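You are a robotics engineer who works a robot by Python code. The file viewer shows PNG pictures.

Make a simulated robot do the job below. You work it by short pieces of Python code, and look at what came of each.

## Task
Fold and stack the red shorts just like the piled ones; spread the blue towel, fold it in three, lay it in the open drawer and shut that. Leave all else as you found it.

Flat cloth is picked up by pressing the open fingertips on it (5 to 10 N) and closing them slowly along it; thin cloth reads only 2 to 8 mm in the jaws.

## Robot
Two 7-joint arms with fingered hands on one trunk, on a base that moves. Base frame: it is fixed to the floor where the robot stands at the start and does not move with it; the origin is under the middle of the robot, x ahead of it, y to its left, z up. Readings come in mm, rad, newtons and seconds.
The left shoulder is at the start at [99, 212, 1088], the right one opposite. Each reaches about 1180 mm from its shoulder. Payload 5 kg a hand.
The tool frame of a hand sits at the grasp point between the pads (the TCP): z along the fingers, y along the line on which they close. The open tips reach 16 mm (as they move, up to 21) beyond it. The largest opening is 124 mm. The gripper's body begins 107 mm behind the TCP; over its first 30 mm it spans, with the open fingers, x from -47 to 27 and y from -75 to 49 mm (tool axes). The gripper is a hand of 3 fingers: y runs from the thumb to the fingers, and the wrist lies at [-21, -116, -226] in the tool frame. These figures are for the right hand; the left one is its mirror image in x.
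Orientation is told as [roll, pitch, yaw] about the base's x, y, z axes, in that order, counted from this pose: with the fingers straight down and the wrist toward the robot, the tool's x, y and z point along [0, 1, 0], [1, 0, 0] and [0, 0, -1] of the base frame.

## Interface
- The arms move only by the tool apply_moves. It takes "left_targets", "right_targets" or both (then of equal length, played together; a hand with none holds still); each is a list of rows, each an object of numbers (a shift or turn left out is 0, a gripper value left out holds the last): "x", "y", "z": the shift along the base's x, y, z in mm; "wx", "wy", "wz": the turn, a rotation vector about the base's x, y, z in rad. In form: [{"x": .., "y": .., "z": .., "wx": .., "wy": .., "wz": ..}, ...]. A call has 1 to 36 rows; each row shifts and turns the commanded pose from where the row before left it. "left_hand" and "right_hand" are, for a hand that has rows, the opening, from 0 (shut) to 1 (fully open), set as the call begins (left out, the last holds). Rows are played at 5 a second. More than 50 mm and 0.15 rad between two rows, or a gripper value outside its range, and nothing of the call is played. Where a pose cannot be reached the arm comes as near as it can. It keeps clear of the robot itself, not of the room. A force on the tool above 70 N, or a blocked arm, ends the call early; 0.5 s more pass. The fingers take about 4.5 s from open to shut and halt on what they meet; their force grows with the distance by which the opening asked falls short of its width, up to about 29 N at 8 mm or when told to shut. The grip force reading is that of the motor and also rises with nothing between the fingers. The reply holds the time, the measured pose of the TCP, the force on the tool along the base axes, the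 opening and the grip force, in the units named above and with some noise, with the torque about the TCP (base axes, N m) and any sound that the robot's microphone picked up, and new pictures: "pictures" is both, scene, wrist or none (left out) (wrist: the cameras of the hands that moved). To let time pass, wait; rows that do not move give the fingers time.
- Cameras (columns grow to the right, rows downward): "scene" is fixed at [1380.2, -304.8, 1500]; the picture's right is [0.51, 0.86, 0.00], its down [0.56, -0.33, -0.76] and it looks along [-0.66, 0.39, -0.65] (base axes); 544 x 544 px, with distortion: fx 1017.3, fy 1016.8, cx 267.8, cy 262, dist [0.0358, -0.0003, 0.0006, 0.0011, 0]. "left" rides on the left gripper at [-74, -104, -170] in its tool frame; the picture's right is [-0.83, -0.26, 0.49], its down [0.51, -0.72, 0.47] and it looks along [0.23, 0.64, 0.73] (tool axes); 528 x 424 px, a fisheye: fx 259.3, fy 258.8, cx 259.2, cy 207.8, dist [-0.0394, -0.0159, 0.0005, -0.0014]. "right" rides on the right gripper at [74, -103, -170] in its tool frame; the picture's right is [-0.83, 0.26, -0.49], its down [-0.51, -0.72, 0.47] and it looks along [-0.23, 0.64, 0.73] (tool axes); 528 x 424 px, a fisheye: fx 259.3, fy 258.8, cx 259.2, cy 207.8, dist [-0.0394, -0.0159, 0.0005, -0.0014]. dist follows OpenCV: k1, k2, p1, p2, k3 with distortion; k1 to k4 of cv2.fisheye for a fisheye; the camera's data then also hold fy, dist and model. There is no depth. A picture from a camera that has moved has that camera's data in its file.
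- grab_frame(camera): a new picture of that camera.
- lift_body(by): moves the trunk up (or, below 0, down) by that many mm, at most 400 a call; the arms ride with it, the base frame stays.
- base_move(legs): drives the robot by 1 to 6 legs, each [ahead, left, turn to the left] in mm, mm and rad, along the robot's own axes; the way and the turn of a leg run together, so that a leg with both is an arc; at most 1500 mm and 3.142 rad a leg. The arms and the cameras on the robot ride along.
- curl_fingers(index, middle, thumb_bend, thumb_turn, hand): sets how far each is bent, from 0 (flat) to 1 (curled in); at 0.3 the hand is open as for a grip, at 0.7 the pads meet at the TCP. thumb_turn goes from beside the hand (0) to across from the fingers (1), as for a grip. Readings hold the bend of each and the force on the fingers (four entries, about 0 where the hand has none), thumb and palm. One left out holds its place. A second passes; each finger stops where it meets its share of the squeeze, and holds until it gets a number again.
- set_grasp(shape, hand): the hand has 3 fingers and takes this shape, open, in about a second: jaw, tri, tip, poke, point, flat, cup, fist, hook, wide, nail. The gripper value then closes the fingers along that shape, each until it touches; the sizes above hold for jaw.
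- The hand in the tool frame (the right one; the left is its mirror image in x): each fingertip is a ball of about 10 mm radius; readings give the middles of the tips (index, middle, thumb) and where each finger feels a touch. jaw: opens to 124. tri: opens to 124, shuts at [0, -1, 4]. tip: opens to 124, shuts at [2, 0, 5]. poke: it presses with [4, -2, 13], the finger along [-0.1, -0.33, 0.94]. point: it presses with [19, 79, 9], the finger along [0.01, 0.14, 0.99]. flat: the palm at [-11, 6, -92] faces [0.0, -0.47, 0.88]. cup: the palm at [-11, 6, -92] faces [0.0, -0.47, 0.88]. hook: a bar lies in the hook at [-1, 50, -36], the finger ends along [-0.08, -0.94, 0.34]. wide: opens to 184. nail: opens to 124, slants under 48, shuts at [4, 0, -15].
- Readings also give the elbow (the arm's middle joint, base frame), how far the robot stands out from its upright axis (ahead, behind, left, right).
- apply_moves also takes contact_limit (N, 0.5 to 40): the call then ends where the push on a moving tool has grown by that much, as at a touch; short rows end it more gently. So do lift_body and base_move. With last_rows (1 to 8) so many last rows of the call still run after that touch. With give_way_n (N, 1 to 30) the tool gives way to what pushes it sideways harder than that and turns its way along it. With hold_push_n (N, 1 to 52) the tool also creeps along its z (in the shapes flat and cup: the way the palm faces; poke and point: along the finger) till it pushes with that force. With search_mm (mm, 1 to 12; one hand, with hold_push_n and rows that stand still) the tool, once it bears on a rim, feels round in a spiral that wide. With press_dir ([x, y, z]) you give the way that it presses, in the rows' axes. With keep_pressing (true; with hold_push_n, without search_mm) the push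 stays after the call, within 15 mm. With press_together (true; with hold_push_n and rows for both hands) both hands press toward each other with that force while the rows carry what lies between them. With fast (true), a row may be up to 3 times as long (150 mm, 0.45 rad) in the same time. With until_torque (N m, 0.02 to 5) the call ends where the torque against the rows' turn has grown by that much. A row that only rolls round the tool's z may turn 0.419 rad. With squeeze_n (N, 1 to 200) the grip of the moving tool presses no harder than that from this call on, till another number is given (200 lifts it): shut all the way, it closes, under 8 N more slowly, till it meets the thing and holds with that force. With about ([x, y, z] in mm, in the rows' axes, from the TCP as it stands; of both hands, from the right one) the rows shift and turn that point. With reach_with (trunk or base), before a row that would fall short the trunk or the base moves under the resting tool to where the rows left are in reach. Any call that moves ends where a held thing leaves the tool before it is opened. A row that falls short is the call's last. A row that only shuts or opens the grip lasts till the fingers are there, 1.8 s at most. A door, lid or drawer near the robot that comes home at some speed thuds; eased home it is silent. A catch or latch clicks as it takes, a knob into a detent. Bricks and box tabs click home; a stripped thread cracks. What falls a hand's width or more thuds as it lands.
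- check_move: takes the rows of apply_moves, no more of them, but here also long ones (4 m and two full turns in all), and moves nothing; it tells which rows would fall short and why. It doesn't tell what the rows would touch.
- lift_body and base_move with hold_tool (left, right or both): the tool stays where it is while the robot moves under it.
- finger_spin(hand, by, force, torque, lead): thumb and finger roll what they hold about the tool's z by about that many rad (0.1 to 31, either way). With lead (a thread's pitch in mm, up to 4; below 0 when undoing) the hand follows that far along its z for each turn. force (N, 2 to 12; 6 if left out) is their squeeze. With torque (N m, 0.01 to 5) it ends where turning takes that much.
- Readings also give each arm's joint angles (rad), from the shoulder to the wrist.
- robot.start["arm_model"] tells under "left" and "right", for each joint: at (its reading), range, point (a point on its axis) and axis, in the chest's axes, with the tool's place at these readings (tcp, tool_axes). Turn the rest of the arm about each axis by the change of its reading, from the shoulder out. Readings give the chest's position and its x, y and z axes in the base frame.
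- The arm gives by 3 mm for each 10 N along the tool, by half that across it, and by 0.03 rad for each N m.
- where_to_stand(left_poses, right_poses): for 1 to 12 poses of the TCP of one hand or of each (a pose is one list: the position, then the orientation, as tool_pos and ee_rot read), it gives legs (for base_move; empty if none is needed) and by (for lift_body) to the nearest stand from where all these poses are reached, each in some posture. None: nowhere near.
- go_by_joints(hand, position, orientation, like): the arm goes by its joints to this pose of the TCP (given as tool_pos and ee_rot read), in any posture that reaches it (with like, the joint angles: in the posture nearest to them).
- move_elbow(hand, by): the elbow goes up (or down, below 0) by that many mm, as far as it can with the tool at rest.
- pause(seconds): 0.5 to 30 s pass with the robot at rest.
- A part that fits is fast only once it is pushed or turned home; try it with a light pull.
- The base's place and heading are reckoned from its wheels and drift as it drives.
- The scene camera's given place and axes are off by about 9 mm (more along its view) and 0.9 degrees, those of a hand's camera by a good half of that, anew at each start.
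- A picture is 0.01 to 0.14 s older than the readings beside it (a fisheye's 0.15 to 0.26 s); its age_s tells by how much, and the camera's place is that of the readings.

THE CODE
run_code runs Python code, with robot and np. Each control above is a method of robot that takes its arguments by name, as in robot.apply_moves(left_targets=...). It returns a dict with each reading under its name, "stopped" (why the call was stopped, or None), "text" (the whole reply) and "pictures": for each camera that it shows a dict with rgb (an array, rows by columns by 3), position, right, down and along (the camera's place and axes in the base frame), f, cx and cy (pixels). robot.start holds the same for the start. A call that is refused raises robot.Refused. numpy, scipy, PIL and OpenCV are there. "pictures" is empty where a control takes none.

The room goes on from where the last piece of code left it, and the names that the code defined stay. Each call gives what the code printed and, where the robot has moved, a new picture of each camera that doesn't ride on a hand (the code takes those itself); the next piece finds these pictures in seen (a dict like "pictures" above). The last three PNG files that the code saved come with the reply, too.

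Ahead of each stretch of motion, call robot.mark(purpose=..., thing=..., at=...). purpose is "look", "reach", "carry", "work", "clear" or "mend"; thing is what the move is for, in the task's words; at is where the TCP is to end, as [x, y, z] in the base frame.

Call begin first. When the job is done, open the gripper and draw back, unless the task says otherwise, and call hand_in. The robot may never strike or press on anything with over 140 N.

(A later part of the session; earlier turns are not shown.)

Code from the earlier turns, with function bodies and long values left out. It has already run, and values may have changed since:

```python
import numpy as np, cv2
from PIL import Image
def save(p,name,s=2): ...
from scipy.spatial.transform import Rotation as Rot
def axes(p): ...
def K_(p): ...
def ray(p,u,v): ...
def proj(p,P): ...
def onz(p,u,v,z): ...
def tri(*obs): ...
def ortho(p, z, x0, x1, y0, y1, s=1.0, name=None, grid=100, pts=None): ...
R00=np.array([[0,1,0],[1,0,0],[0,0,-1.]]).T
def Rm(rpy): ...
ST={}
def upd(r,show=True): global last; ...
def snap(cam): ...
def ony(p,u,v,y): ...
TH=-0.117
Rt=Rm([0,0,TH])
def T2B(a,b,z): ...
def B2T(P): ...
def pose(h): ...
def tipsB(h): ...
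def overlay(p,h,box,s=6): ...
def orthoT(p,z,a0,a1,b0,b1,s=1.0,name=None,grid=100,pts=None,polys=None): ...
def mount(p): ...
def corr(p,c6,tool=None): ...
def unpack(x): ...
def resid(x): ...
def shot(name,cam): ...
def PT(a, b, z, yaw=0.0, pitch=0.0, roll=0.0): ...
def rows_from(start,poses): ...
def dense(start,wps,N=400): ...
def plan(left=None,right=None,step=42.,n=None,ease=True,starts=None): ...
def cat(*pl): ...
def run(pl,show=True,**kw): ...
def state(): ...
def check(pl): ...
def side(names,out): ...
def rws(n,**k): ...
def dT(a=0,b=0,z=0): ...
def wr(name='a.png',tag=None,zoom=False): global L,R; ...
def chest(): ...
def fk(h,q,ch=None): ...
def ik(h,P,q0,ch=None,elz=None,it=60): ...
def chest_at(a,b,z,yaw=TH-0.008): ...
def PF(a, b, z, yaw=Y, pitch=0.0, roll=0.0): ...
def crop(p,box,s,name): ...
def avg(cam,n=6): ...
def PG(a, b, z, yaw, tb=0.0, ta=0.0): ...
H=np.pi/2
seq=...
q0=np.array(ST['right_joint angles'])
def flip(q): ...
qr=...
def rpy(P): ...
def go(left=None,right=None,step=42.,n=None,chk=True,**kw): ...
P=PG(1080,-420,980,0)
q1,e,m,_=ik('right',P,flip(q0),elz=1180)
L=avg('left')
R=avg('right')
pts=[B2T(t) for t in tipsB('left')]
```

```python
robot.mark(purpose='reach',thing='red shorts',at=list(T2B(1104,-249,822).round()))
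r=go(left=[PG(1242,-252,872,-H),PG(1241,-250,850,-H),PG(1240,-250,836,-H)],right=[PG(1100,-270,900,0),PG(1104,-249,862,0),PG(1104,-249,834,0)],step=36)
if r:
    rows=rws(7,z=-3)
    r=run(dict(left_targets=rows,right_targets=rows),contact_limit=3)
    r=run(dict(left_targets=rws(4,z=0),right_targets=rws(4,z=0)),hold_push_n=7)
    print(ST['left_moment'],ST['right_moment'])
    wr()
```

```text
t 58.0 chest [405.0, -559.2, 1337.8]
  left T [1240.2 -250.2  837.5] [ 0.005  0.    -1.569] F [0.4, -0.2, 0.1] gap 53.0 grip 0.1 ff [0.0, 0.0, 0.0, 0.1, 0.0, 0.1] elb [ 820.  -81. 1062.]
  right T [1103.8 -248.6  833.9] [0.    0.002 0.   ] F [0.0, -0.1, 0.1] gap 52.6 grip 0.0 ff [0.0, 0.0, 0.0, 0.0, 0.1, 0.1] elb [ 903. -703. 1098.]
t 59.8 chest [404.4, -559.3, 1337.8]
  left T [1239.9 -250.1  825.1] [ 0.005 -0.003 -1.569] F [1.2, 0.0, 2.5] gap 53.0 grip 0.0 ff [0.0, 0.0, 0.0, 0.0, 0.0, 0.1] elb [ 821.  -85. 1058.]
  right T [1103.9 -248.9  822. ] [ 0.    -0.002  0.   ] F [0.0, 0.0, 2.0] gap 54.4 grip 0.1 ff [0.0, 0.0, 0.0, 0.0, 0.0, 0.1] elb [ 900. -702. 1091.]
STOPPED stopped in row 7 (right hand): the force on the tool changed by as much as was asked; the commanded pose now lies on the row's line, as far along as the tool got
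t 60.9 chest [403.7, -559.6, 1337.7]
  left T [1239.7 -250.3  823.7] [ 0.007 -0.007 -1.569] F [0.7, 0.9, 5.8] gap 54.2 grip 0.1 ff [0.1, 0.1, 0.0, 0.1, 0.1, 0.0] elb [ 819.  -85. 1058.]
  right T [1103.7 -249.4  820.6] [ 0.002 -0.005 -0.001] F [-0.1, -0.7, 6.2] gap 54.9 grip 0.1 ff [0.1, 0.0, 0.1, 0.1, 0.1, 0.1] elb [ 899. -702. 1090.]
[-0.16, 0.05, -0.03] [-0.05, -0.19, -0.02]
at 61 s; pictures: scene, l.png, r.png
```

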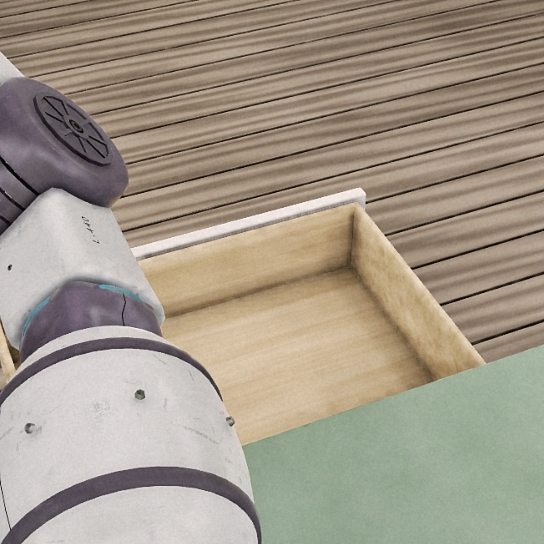

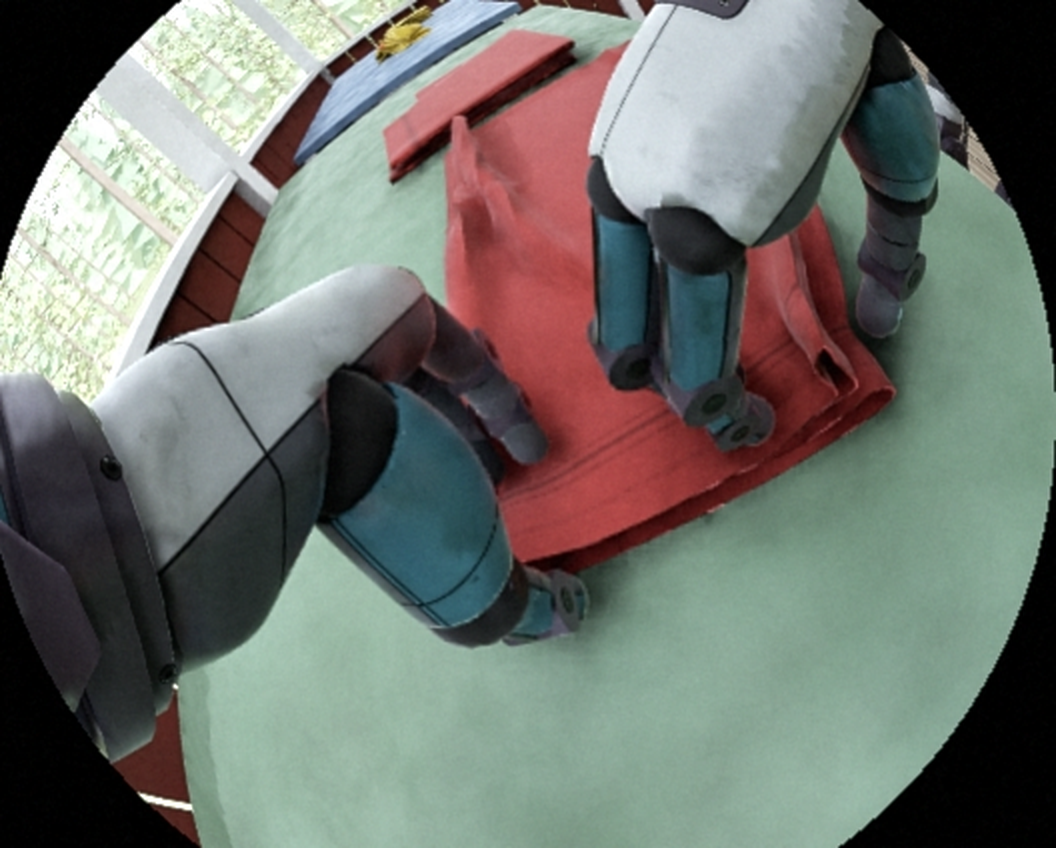

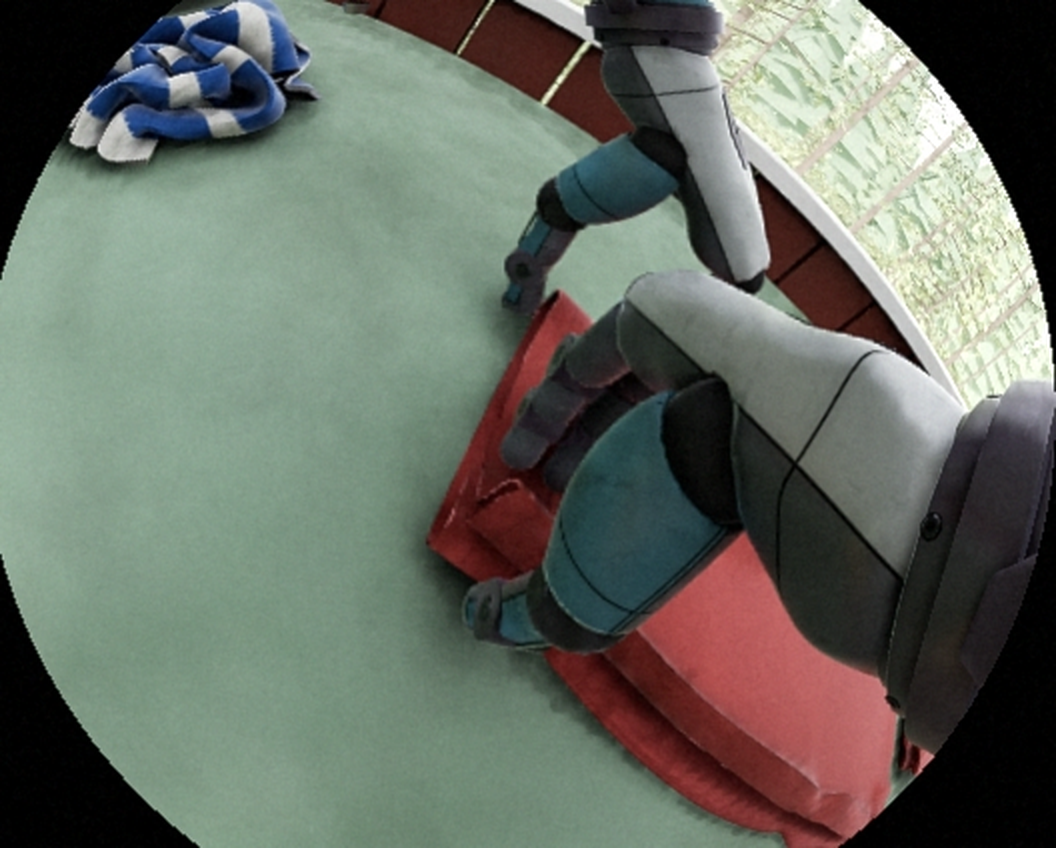

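```python
def wT(a=0,b=0,z=0):
    d=T2B(a,b,z); return dict(wx=float(d[0]),wy=float(d[1]),wz=float(d[2]))
robot.mark(purpose='work',thing='red shorts',at=list(T2B(1104,-249,818).round()))
lr=[{**wT(a=-.035),'z':-1.1}]*3+rws(2,z=0); rr=[{**wT(b=-.035),'z':-1.1}]*3+rws(2,z=0)
r=run(dict(left_targets=lr,right_targets=rr),hold_push_n=8)
print(ST['left_moment'],ST['right_moment'])
lr=[dT(0)]+[dT(b=-2.0)]*9+[dT(0)]*3; rr=[dT(0)]+[dT(a=.5)]*9+[dT(0)]*3
r=run(dict(left_targets=lr,right_targets=rr),hold_push_n=8,left_hand=0,right_hand=0)
print(ST['left_fingertips'],ST['right_fingertips'],ST['left_moment'],ST['right_moment'])
wr()
```

```text
t 62.2 chest [403.1, -559.6, 1337.9]
  left T [1239.6 -249.8  823.5] [ 0.002 -0.091 -1.574] F [1.2, 0.8, 9.9] gap 55.0 grip 0.0 ff [0.0, 0.1, 0.0, 0.1, 9.4, 0.0] elb [ 821.  -89. 1056.]
  right T [1102.9 -249.1  819.9] [ 0.    -0.092 -0.002] F [-1.0, -0.1, 10.2] gap 54.9 grip 0.1 ff [0.0, 0.1, 0.0, 0.1, 9.5, 0.0] elb [ 896. -704. 1086.]
[0.43, 0.03, -0.08] [0.12, 0.35, 0.02]
t 67.8 chest [403.1, -559.2, 1337.9]
  left T [1239.4 -267.2  825.4] [ 0.003 -0.103 -1.574] F [-0.8, 2.5, 7.8] gap 0.0 grip 28.7 ff [0.1, 0.0, 0.1, 0.0, 0.1, 0.0] elb [ 821.  -94. 1052.]
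  right T [1108.6 -249.7  818.7] [ 0.    -0.112 -0.002] F [-0.4, 0.4, 7.9] gap 7.5 grip 28.9 ff [0.1, 0.0, 0.0, 0.0, 0.1, 0.0] elb [ 896. -704. 1085.]
[[-9.2, 3.8, 5.2], [14.7, 2.4, 2.8], [-1.3, -14.0, 2.2]] [[6.6, 14.9, 5.1], [-15.6, 14.2, 2.7], [-0.9, -4.9, 1.4]] [0.11, 0.09, -0.06] [0.02, -0.12, -0.04]
at 68 s; pictures: scene, l.png, r.png
```

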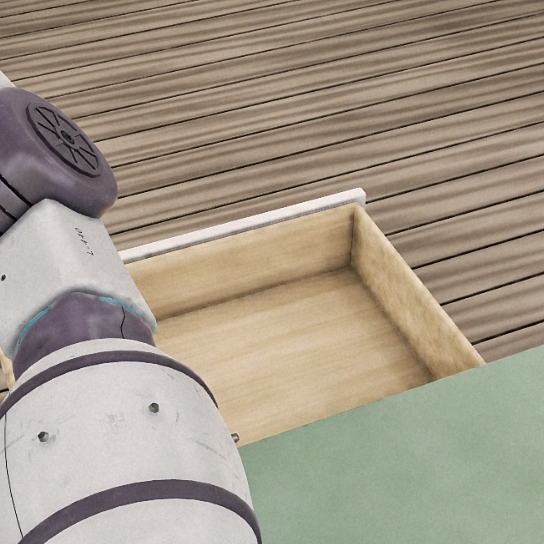

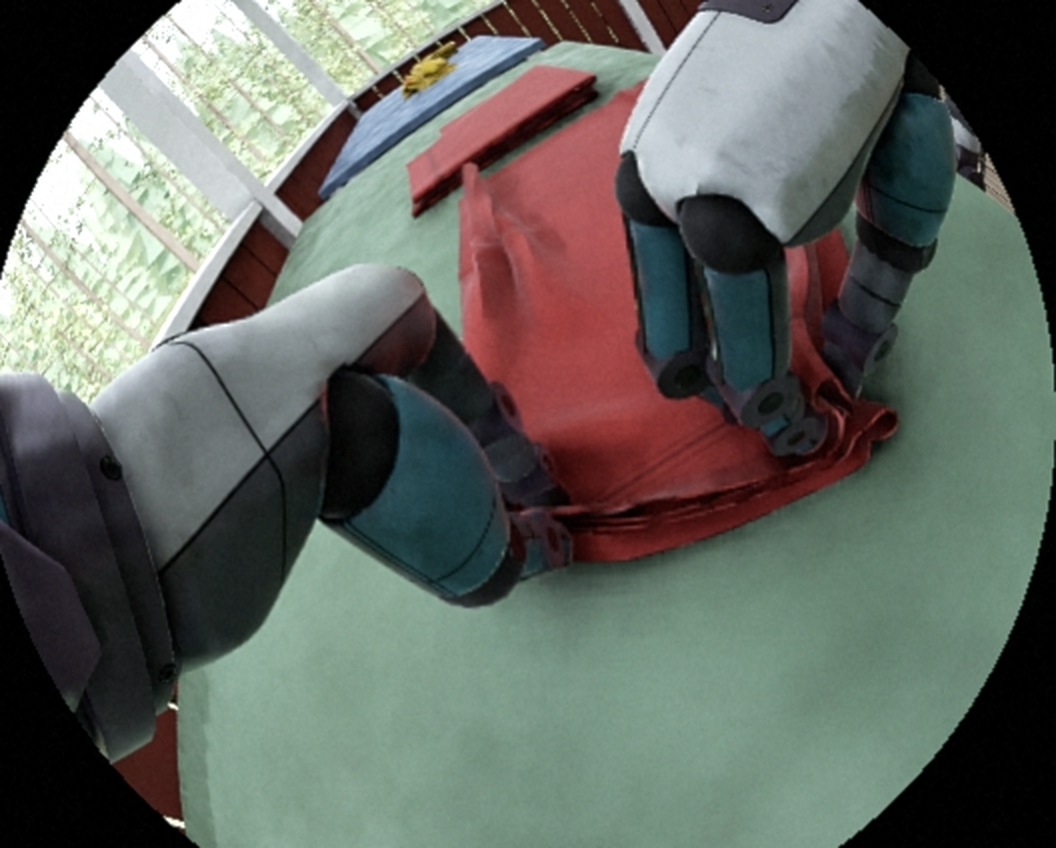

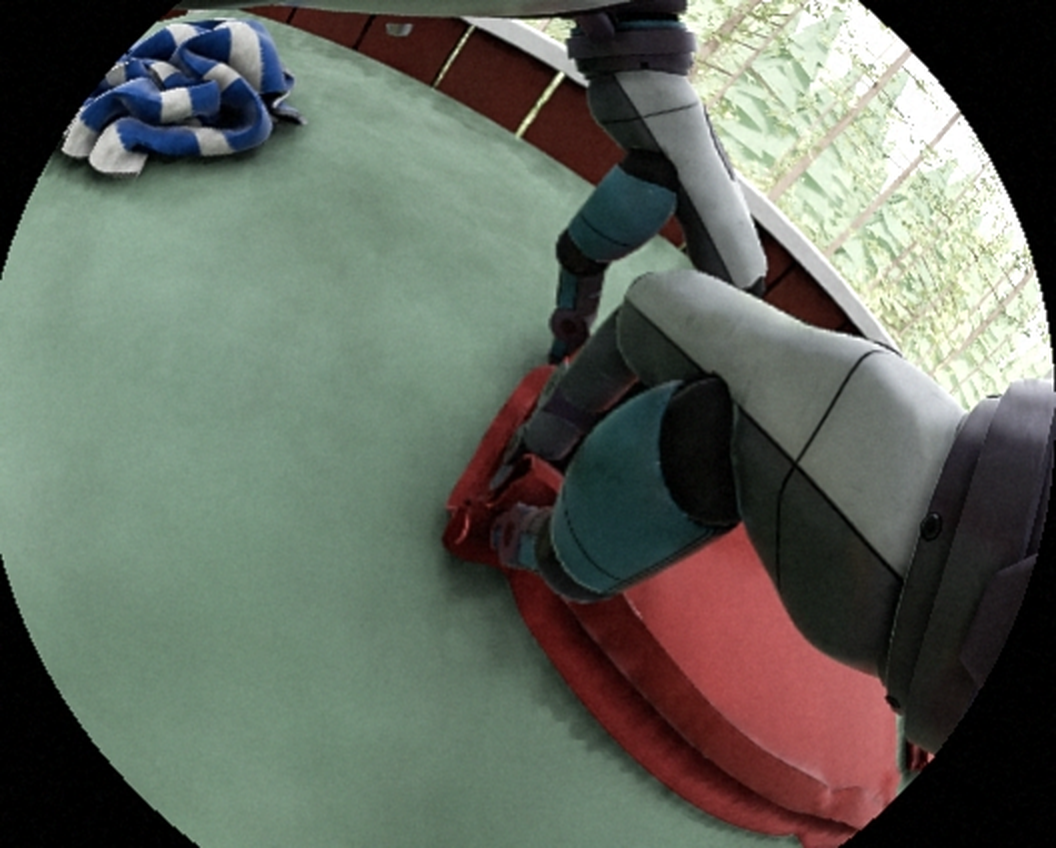

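```python
robot.mark(purpose='carry',thing='red shorts',at=list(T2B(1108,-275,890).round()))
r=go(left=[PG(1240,-272,855,-H,0,-.05),PG(1240,-290,897,-H)],right=[PG(1108,-254,850,0,-.08),PG(1108,-272,897,0,-.04)],n=5)
wr()
```

```text
t 69.3 chest [405.1, -559.2, 1337.7]
  left T [1240.4 -290.8  892.9] [ 0.003 -0.006 -1.572] F [-2.1, 0.6, -0.6] gap 0.0 grip 29.2 ff [0.0, 0.1, 0.1, 0.0, 0.0, 0.0] elb [ 830.  -87. 1068.]
  right T [1108.9 -272.5  892.7] [ 0.    -0.037  0.   ] F [2.3, -0.8, -0.4] gap 7.4 grip 28.7 ff [0.1, 0.1, 0.0, 0.0, 0.1, 0.0] elb [ 914. -731. 1116.]
at 69 s; pictures: scene, l.png, r.png
```

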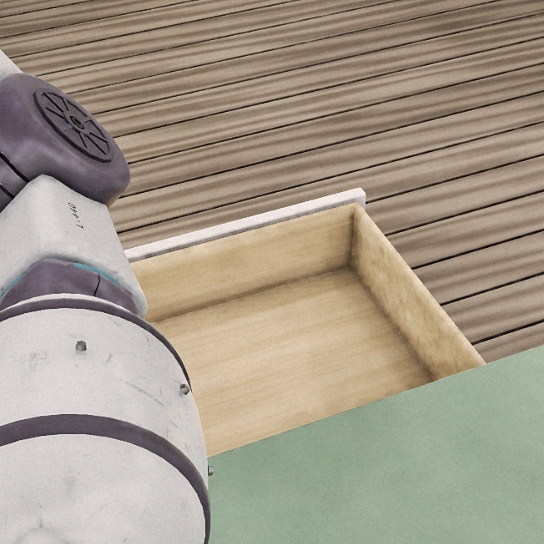

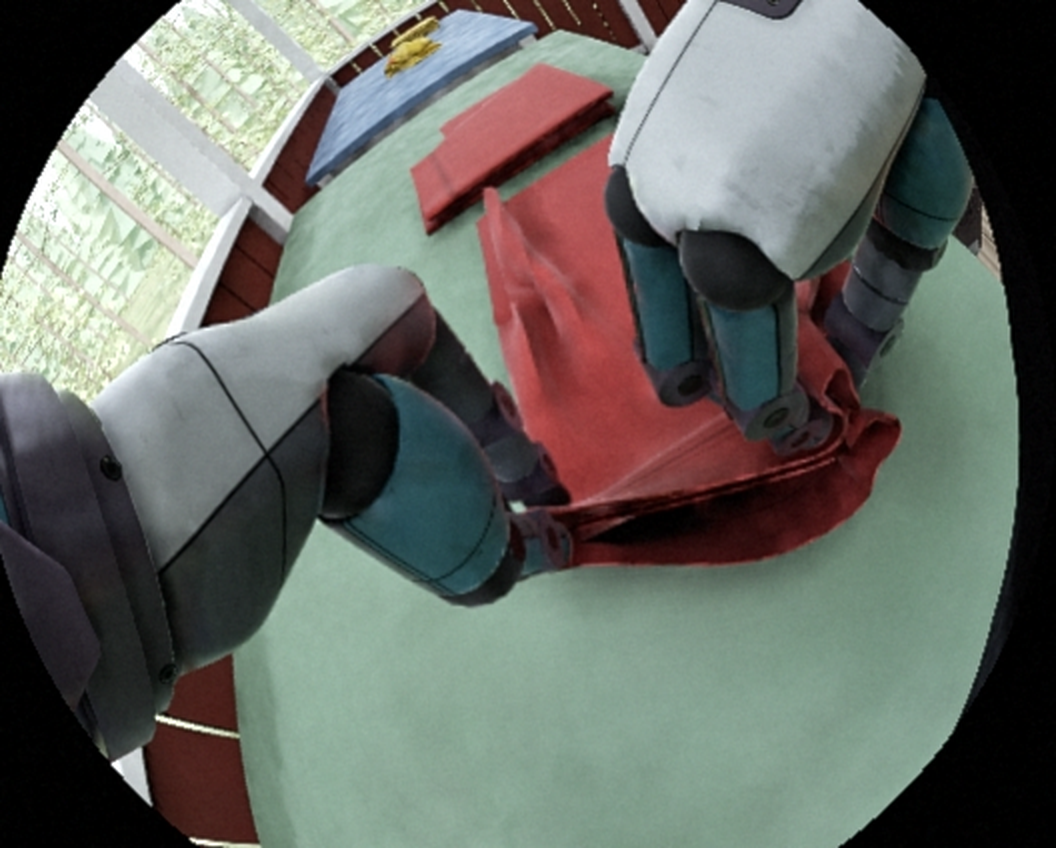

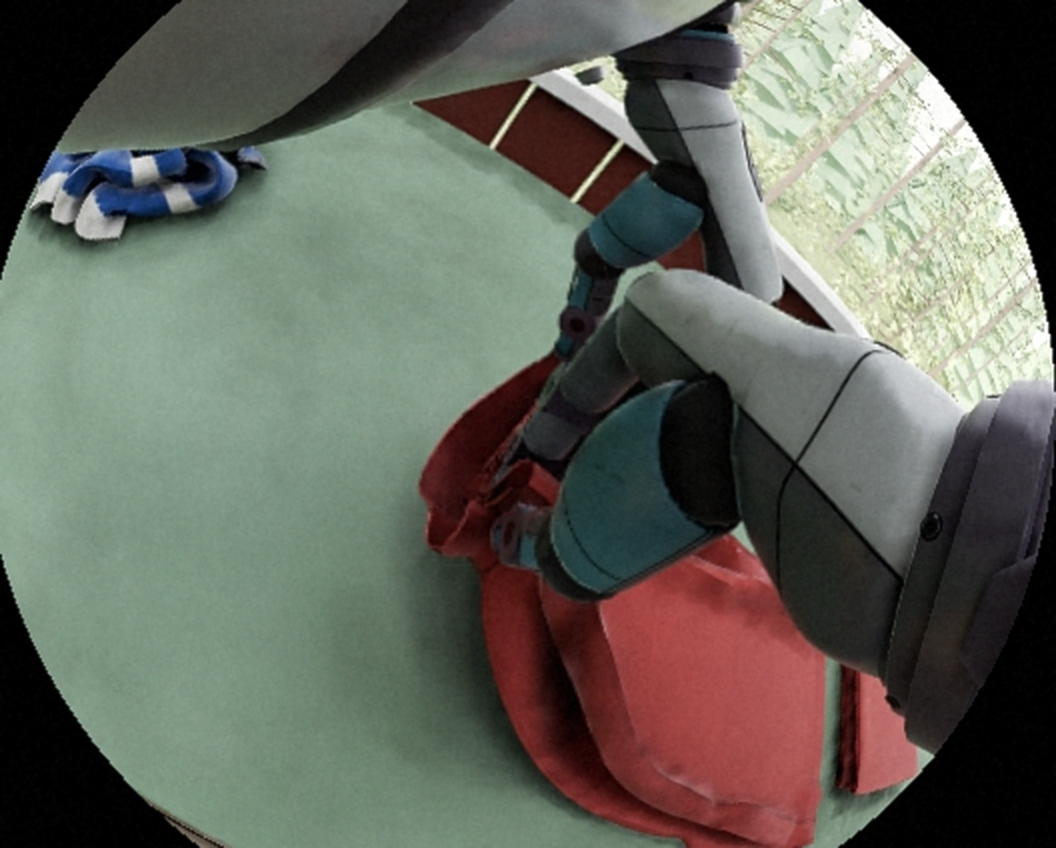

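```python
def carry(a,b,z,psi=0.,tl=0.,tr=0.,half=64.,off=6.,dz=0.):
    Q=Rm([0,0,psi]); M=np.array([a,b,z],float)
    pl_=M+Q@np.array([half,-off,dz]); pr_=M+Q@np.array([-half,off,-dz])
    return (Rt@pl_, Rt@Q@Rm([tl,0,0])@Rm([0,0,-H])@R00),(Rt@pr_, Rt@Q@Rm([tr,0,0])@R00)
def gocarry(ws,**kw):
    W=[carry(*w) for w in ws]; return go(left=[w[0] for w in W],right=[w[1] for w in W],**kw)
robot.mark(purpose='carry',thing='red shorts',at=list(T2B(1110,-600,1325).round()))
r=gocarry([(1174,-370,1020,0,0,.25,64.5,7),(1174,-500,1180,0.05,0,.45,64.5,5),(1174,-610,1325,.2,0,.5,64.5,4)],step=38)
print(ST['left_joint angles'],ST['right_joint angles'])
wr()
```

```text
t 73.6 chest [405.5, -559.1, 1337.7]
  left T [1238.8 -600.9 1324.2] [ 0.     0.001 -1.373] F [-0.9, 0.1, -1.5] gap 0.0 grip 29.3 ff [0.0, 0.0, 0.0, 0.0, 0.0, 0.0] elb [ 963. -233. 1308.]
  right T [1109.9 -617.8 1324.6] [0.501 0.009 0.204] F [1.1, 0.1, -1.1] gap 7.2 grip 28.9 ff [0.0, 0.0, 0.1, 0.1, 0.1, 0.0] elb [  809. -1069.  1271.]
[1.765, 0.195, -0.827, 1.192, 1.464, -1.611, -0.436] [1.607, 0.864, -0.817, 1.969, 1.431, -1.381, 0.979]
at 74 s; pictures: scene, l.png, r.png
```

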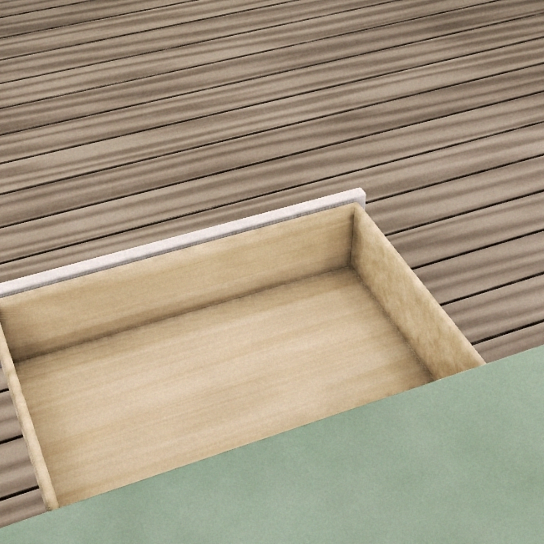

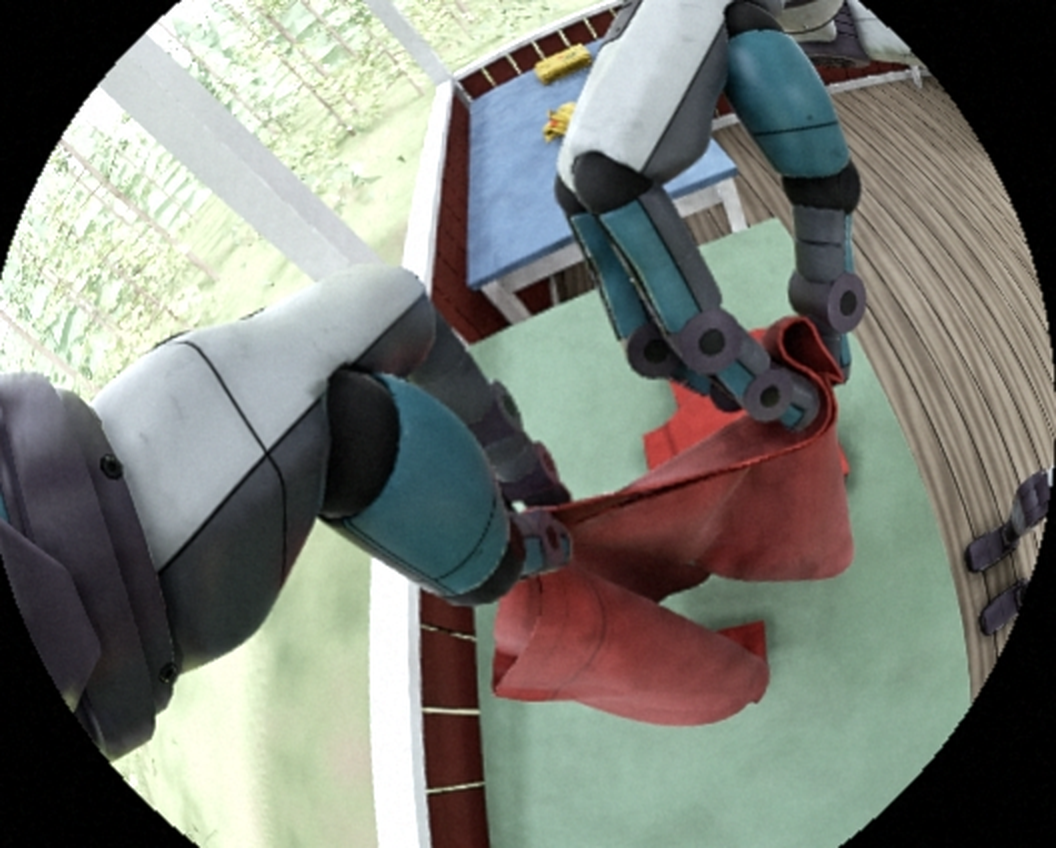

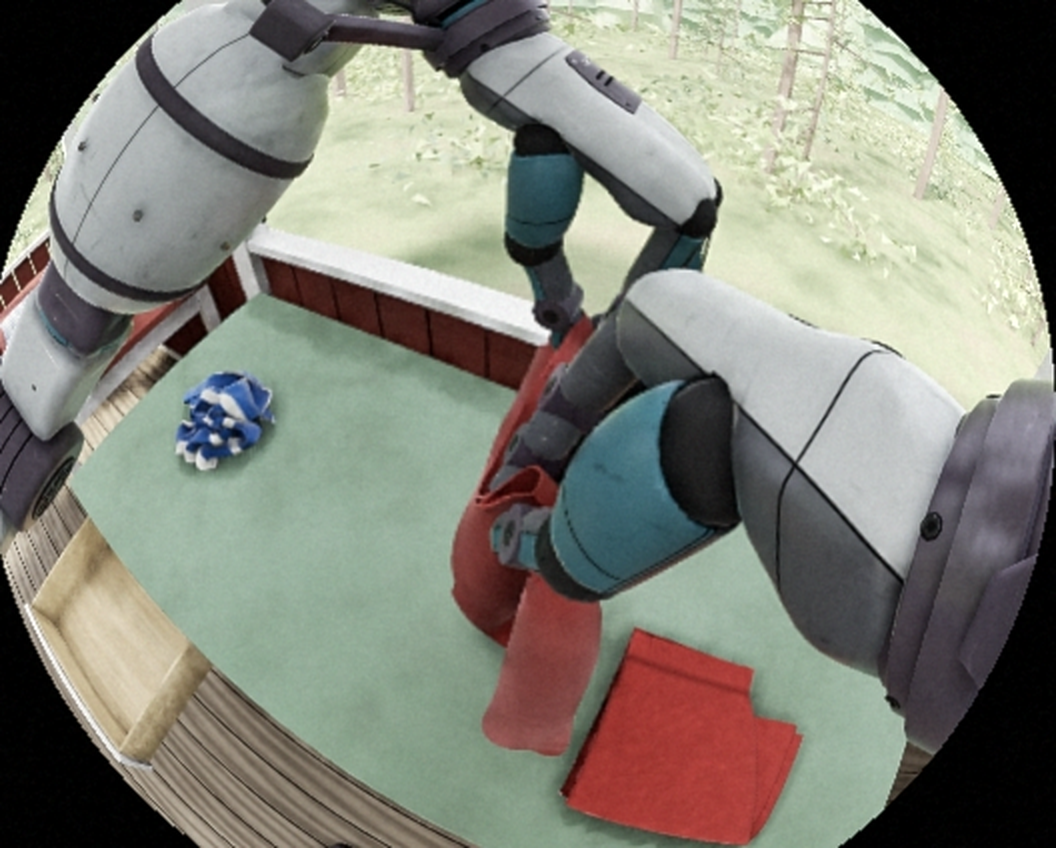

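```python
L=avg('left');R=avg('right')
crop(L,(230,140,450,380),4.5,'l.png');crop(R,(200,150,350,390),4.5,'r.png')
print(B2T(L['position']),B2T(R['position']))
for n,u,v in (('loose waist corner',497,692),('leg tip',764,621),('leg tip2',765,665),('bulge',850,565),('crotch',665,600)):
    print(n,[B2T(onz(L,u/2,v/2,z)).round() for z in (1200,1100,950,805)])
for n,u,v in (('hem',485,735),('hem',560,755),('bulge',455,595)):
    print(n,[B2T(onz(R,u/2,v/2,z)).round() for z in (1200,1100,950,850)])
```

```text
[1150.581 -513.841 1495.257] [1015.222 -658.257 1512.661]
loose waist corner [array([1338., -542., 1200.]), array([1401., -552., 1100.]), array([1496., -566.,  950.]), array([1588., -580.,  805.])]
leg tip [array([1164., -549., 1200.]), array([1169., -561., 1100.]), array([1175., -579.,  950.]), array([1182., -597.,  805.])]
leg tip2 [array([1169., -524., 1200.]), array([1175., -528., 1100.]), array([1184., -533.,  950.]), array([1192., -538.,  805.])]
bulge [array([1108., -562., 1200.]), array([1093., -578., 1100.]), array([1071., -603.,  950.]), array([1050., -626.,  805.])]
crotch [array([1218., -579., 1200.]), array([1241., -601., 1100.]), array([1275., -635.,  950.]), array([1308., -667.,  805.])]
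hem [array([1031., -637., 1200.]), array([1037., -630., 1100.]), array([1044., -620.,  950.]), array([1050., -613.,  850.])]
hem [array([1039., -681., 1200.]), array([1046., -689., 1100.]), array([1058., -700.,  950.]), array([1065., -707.,  850.])]
bulge [array([1104., -577., 1200.]), array([1133., -552., 1100.]), array([1176., -513.,  950.]), array([1204., -487.,  850.])]
at 77 s; pictures: l.png, r.png
```

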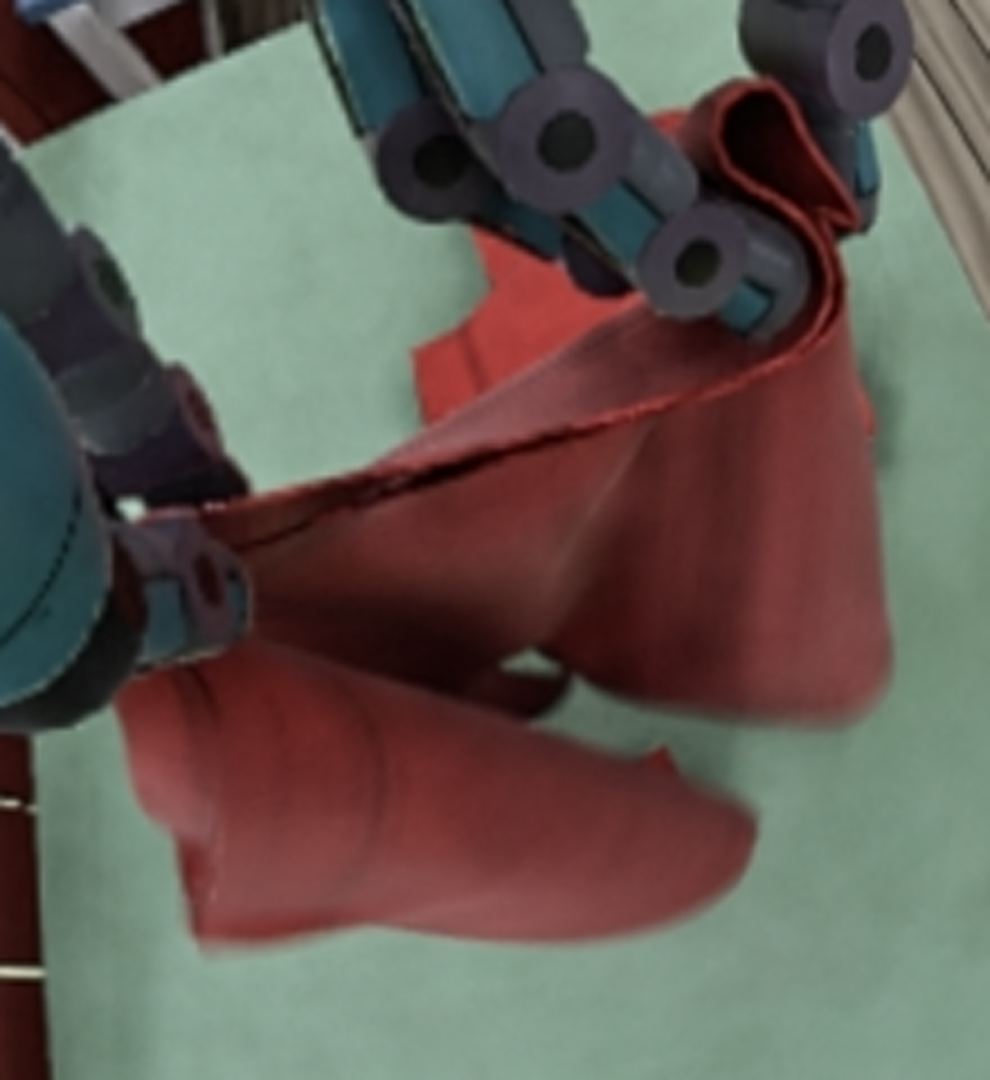

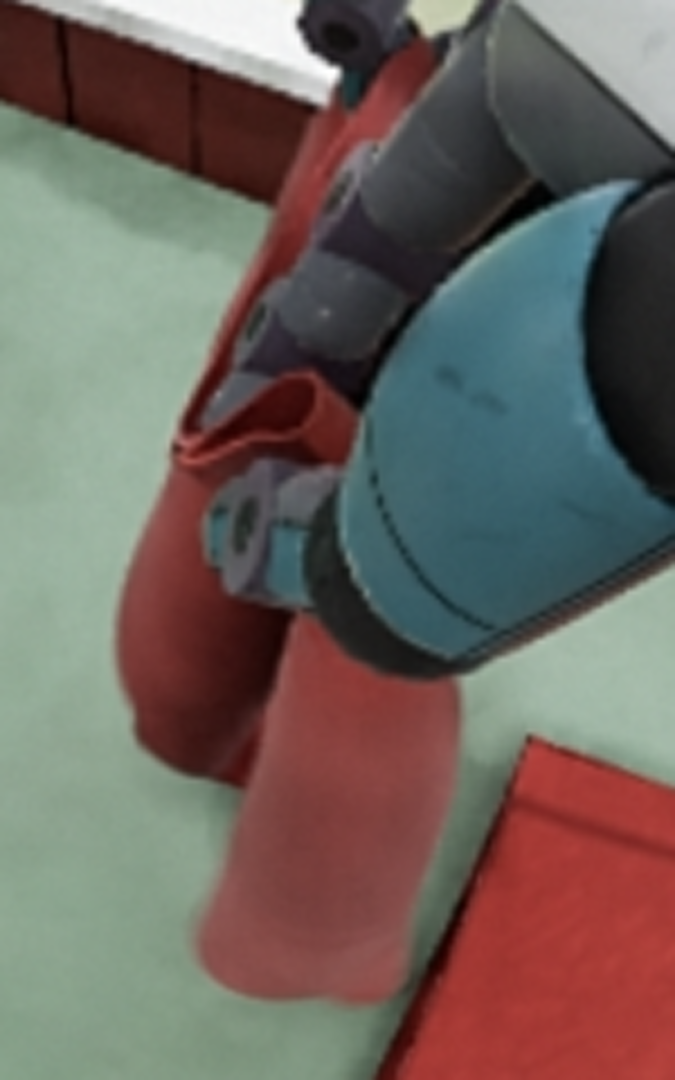

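```python
robot.mark(purpose='mend',thing='red shorts',at=list(T2B(1092,-630,850).round()))
W=[carry(*w) for w in [(1160,-350,1325,.1,0,.5,65,4),(1160,-130,1315,0.1,0,.55,65,4)]]
W2=[carry(*w) for w in [(1160,-190,1255,0.08,0,.55,65,4),(1160,-300,1160,0.05,.05,.6,65,4),(1160,-480,990,0,.15,.65,65,4),(1160,-630,850,0,.3,.7,65,4)]]
p1=plan(left=[w[0] for w in W],right=[w[1] for w in W],step=42)
p2=plan(left=[w[0] for w in W2],right=[w[1] for w in W2],step=38,starts=dict(left=W[-1][0],right=W[-1][1]))
check(cat(p1,p2))
```

```text
35 rows: ['every row is in reach']
at 77 s; pictures: scene
```

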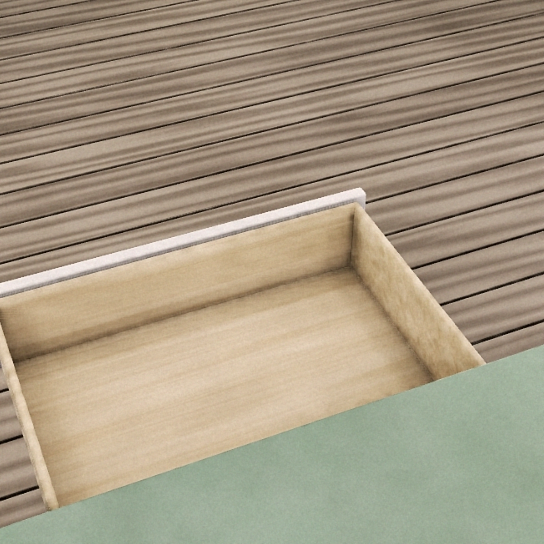

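```python
r=run(p1); wr()
```

```text
t 82.6 chest [405.2, -559.1, 1338.4]
  left T [1224.5 -126.4 1315.2] [-0.002  0.    -1.464] F [-2.7, 0.5, -1.8] gap 0.0 grip 28.8 ff [0.0, 0.0, 0.0, 0.0, 0.1, 0.0] elb [ 851.   16. 1318.]
  right T [1095.  -131.8 1314.9] [ 0.541 -0.005  0.1  ] F [2.9, 0.0, -1.0] gap 7.2 grip 28.7 ff [0.0, 0.1, 0.0, 0.1, 0.1, 0.1] elb [ 963. -682. 1320.]
at 83 s; pictures: scene, l.png, r.png
```

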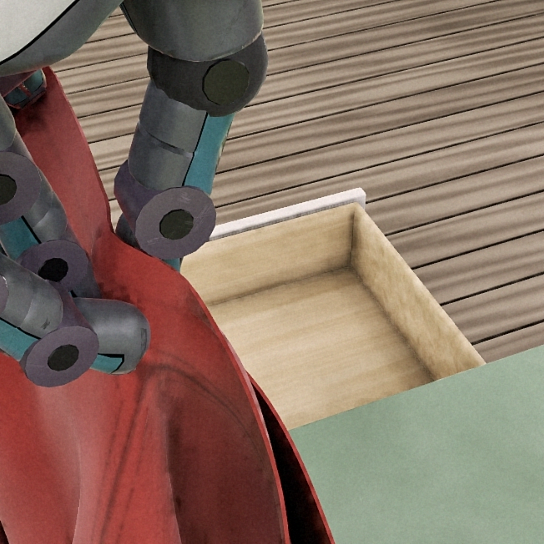

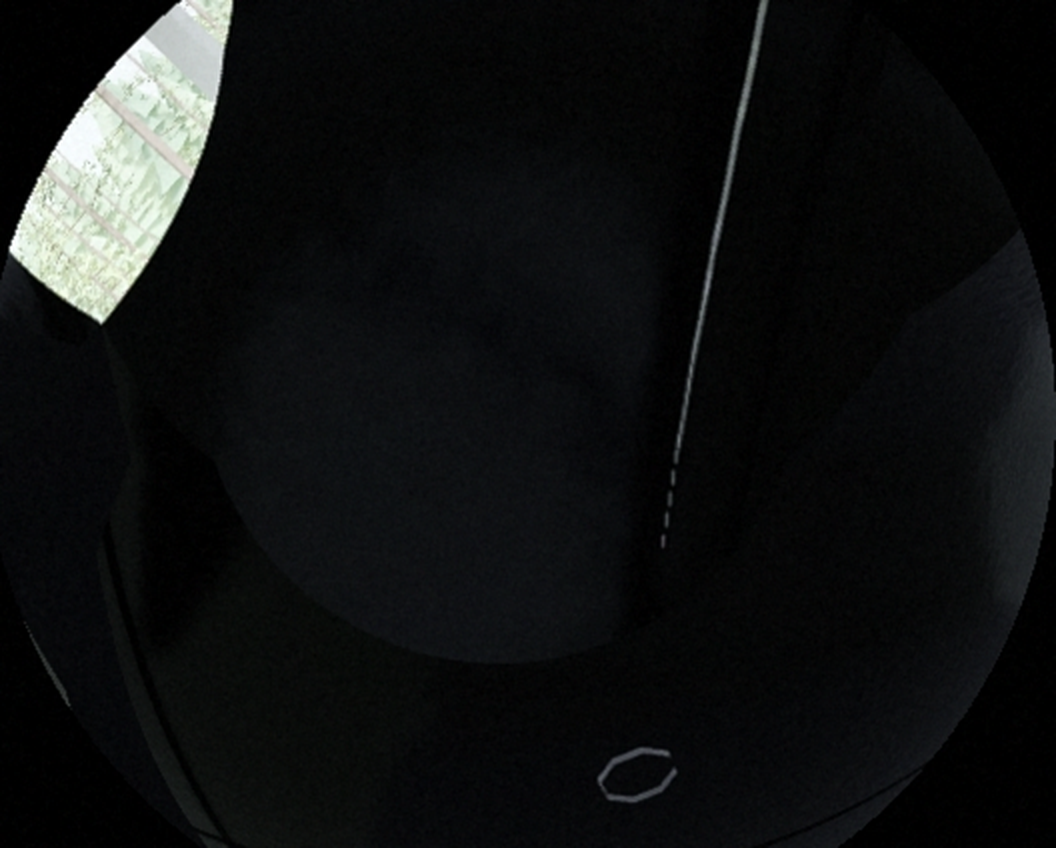

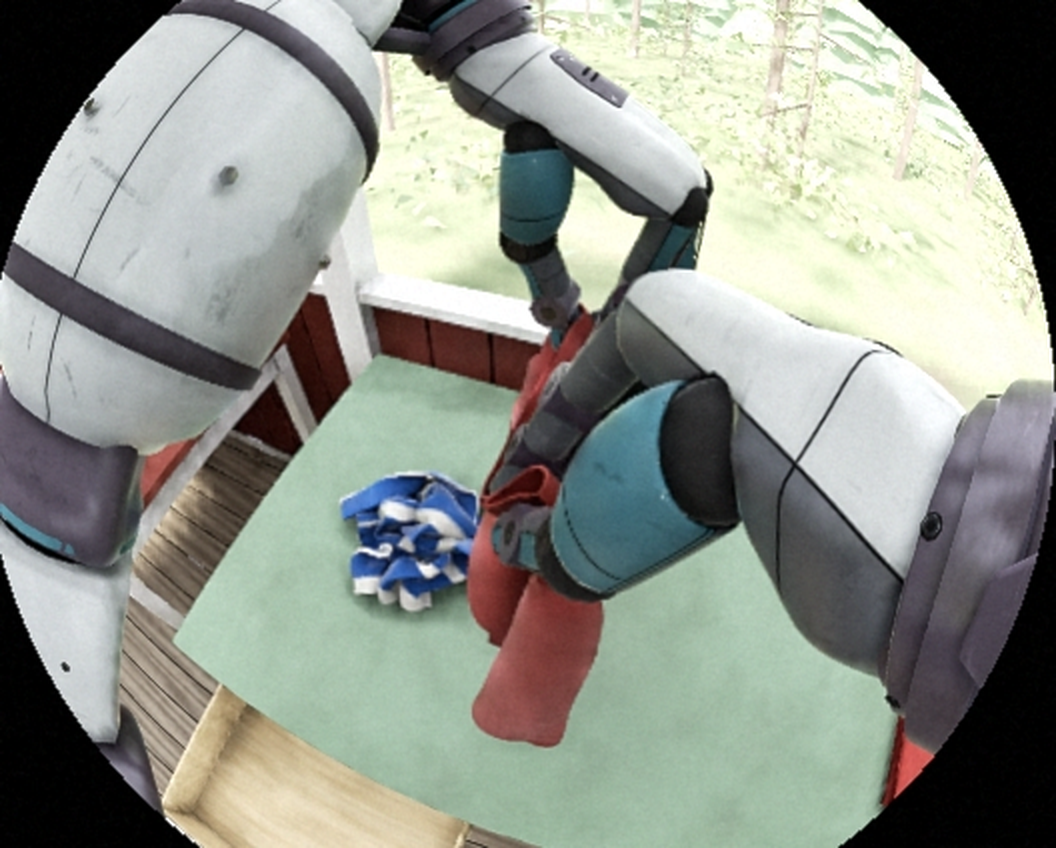

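```python
r=gocarry([(1160,-190,1255,0.08,0,.55,64,4),(1160,-300,1160,0.05,.05,.6,64,4),(1160,-480,990,0,.15,.65,64,4),(1160,-630,850,0,.3,.7,64,4)],step=38); wr()
```

```text
t 90.2 chest [404.9, -558.6, 1338.1]
  left T [1224.7 -635.2  849.9] [ 0.     0.297 -1.571] F [-0.1, 0.5, -0.2] gap 0.0 grip 28.9 ff [0.1, 0.1, 0.1, 0.1, 0.0, 0.0] elb [ 921. -292. 1126.]
  right T [1095.5 -626.5  850.3] [ 0.702 -0.002 -0.005] F [0.5, 0.5, 0.0] gap 7.2 grip 28.9 ff [0.0, 0.0, 0.1, 0.1, 0.1, 0.0] elb [  694. -1104.  1133.]
at 90 s; pictures: scene, l.png, r.png
```

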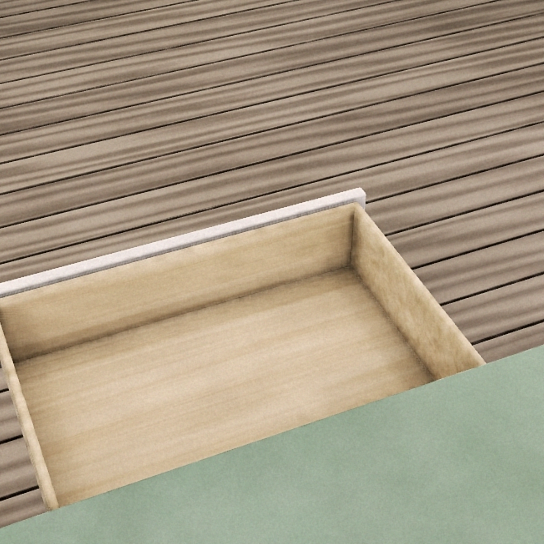

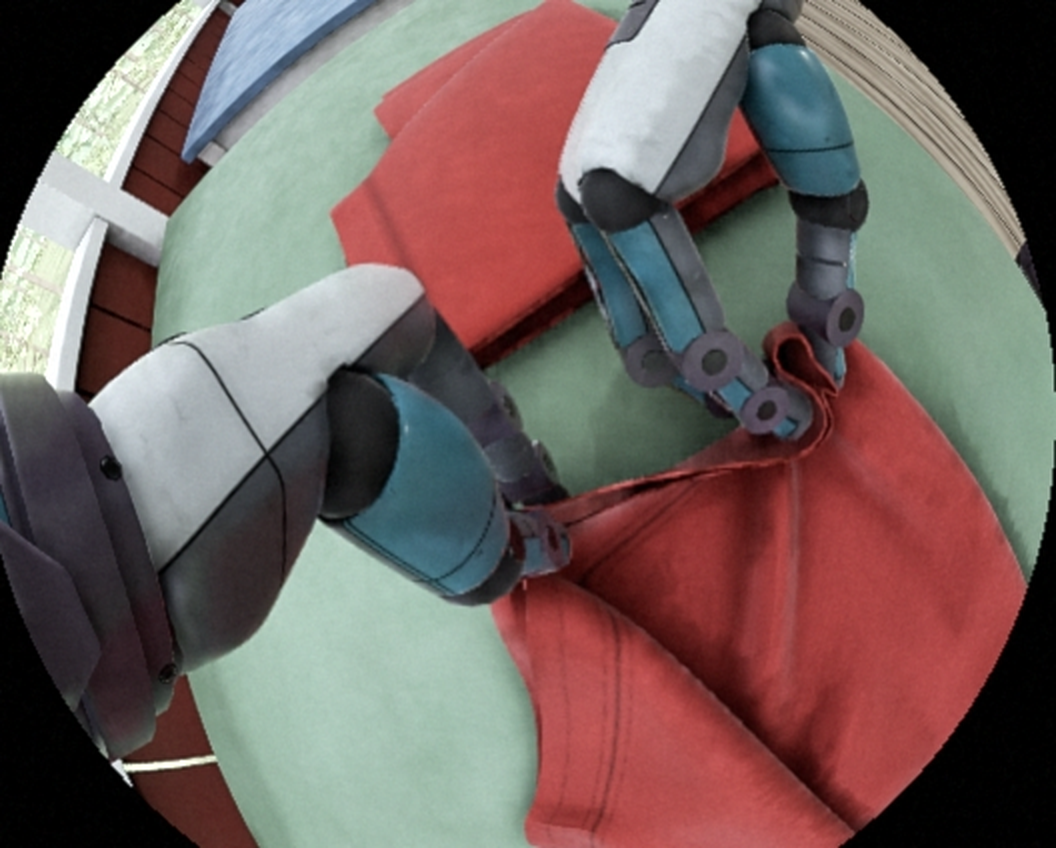

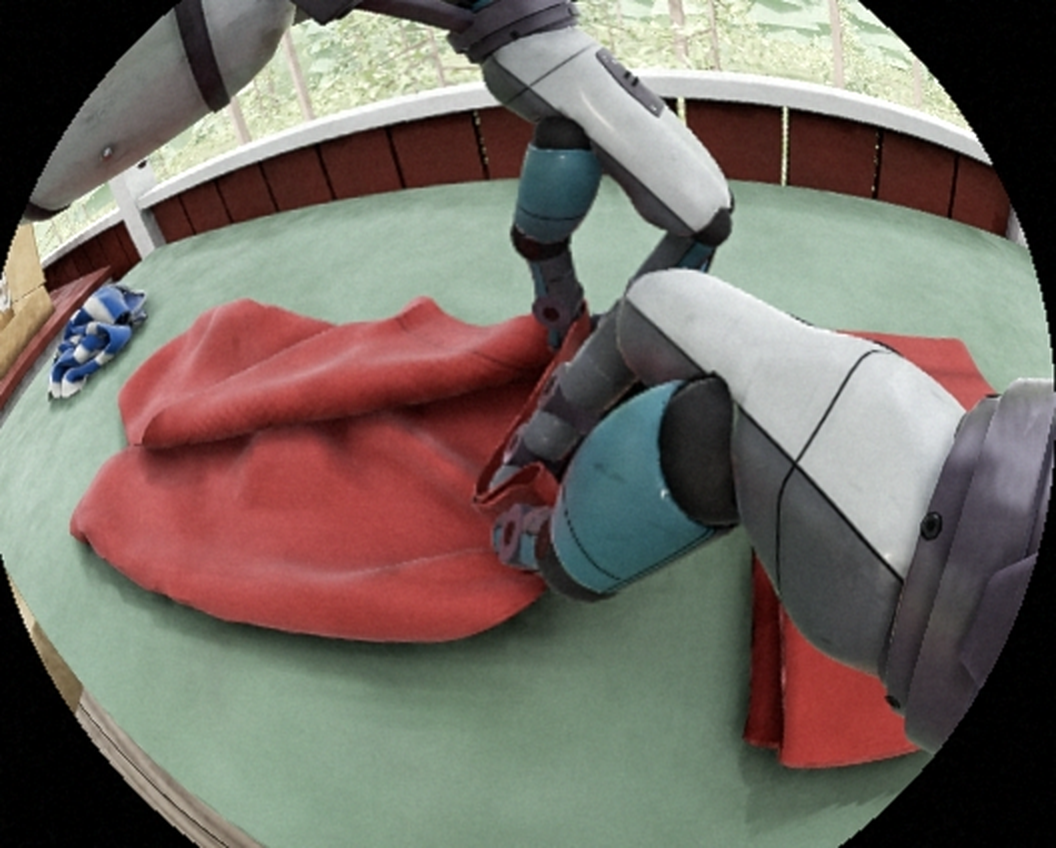

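```python
robot.mark(purpose='mend',thing='red shorts',at=list(T2B(1150,-380,1080).round()))
pl=cat(dict(left_targets=rws(4,z=0)),plan(left=[PG(1225,-640,920,-H+.1,0,.25),PG(1180,-380,1090,-.3,.15,0)]))
txt=robot.check_move(**pl)['text']; print(txt[:200])
if txt.startswith('every'):
    r=run(pl,left_hand=.44); wr(tag='7'); orthoT(L,812,880,1640,-800,100,1.2,'ol.png',50)
```

```text
every row is in reach
left fingertips at the last pose, as now bent (base frame): [[1127.0, -525.0, 1085.0], [1135.0, -504.0, 1086.0], [1114.0, -511.0, 1089.0]]
t 94.9 chest [404.8, -559.1, 1338.5]
  left T [1180.  -380.8 1090.9] [-0.052  0.147 -0.311] F [0.7, -0.2, -0.2] gap 54.6 grip 0.1 ff [0.0, 0.0, 0.0, 0.1, 0.0, 0.0] elb [ 840.   -9. 1178.]
  right T [1095.7 -626.9  850.1] [ 0.702 -0.002 -0.005] F [0.4, 0.3, 0.1] gap 7.2 grip 28.7 ff [0.0, 0.0, 0.0, 0.1, 0.0, 0.0] elb [  694. -1104.  1133.]
at 95 s; pictures: scene, l.png, r.png, ol.png
```

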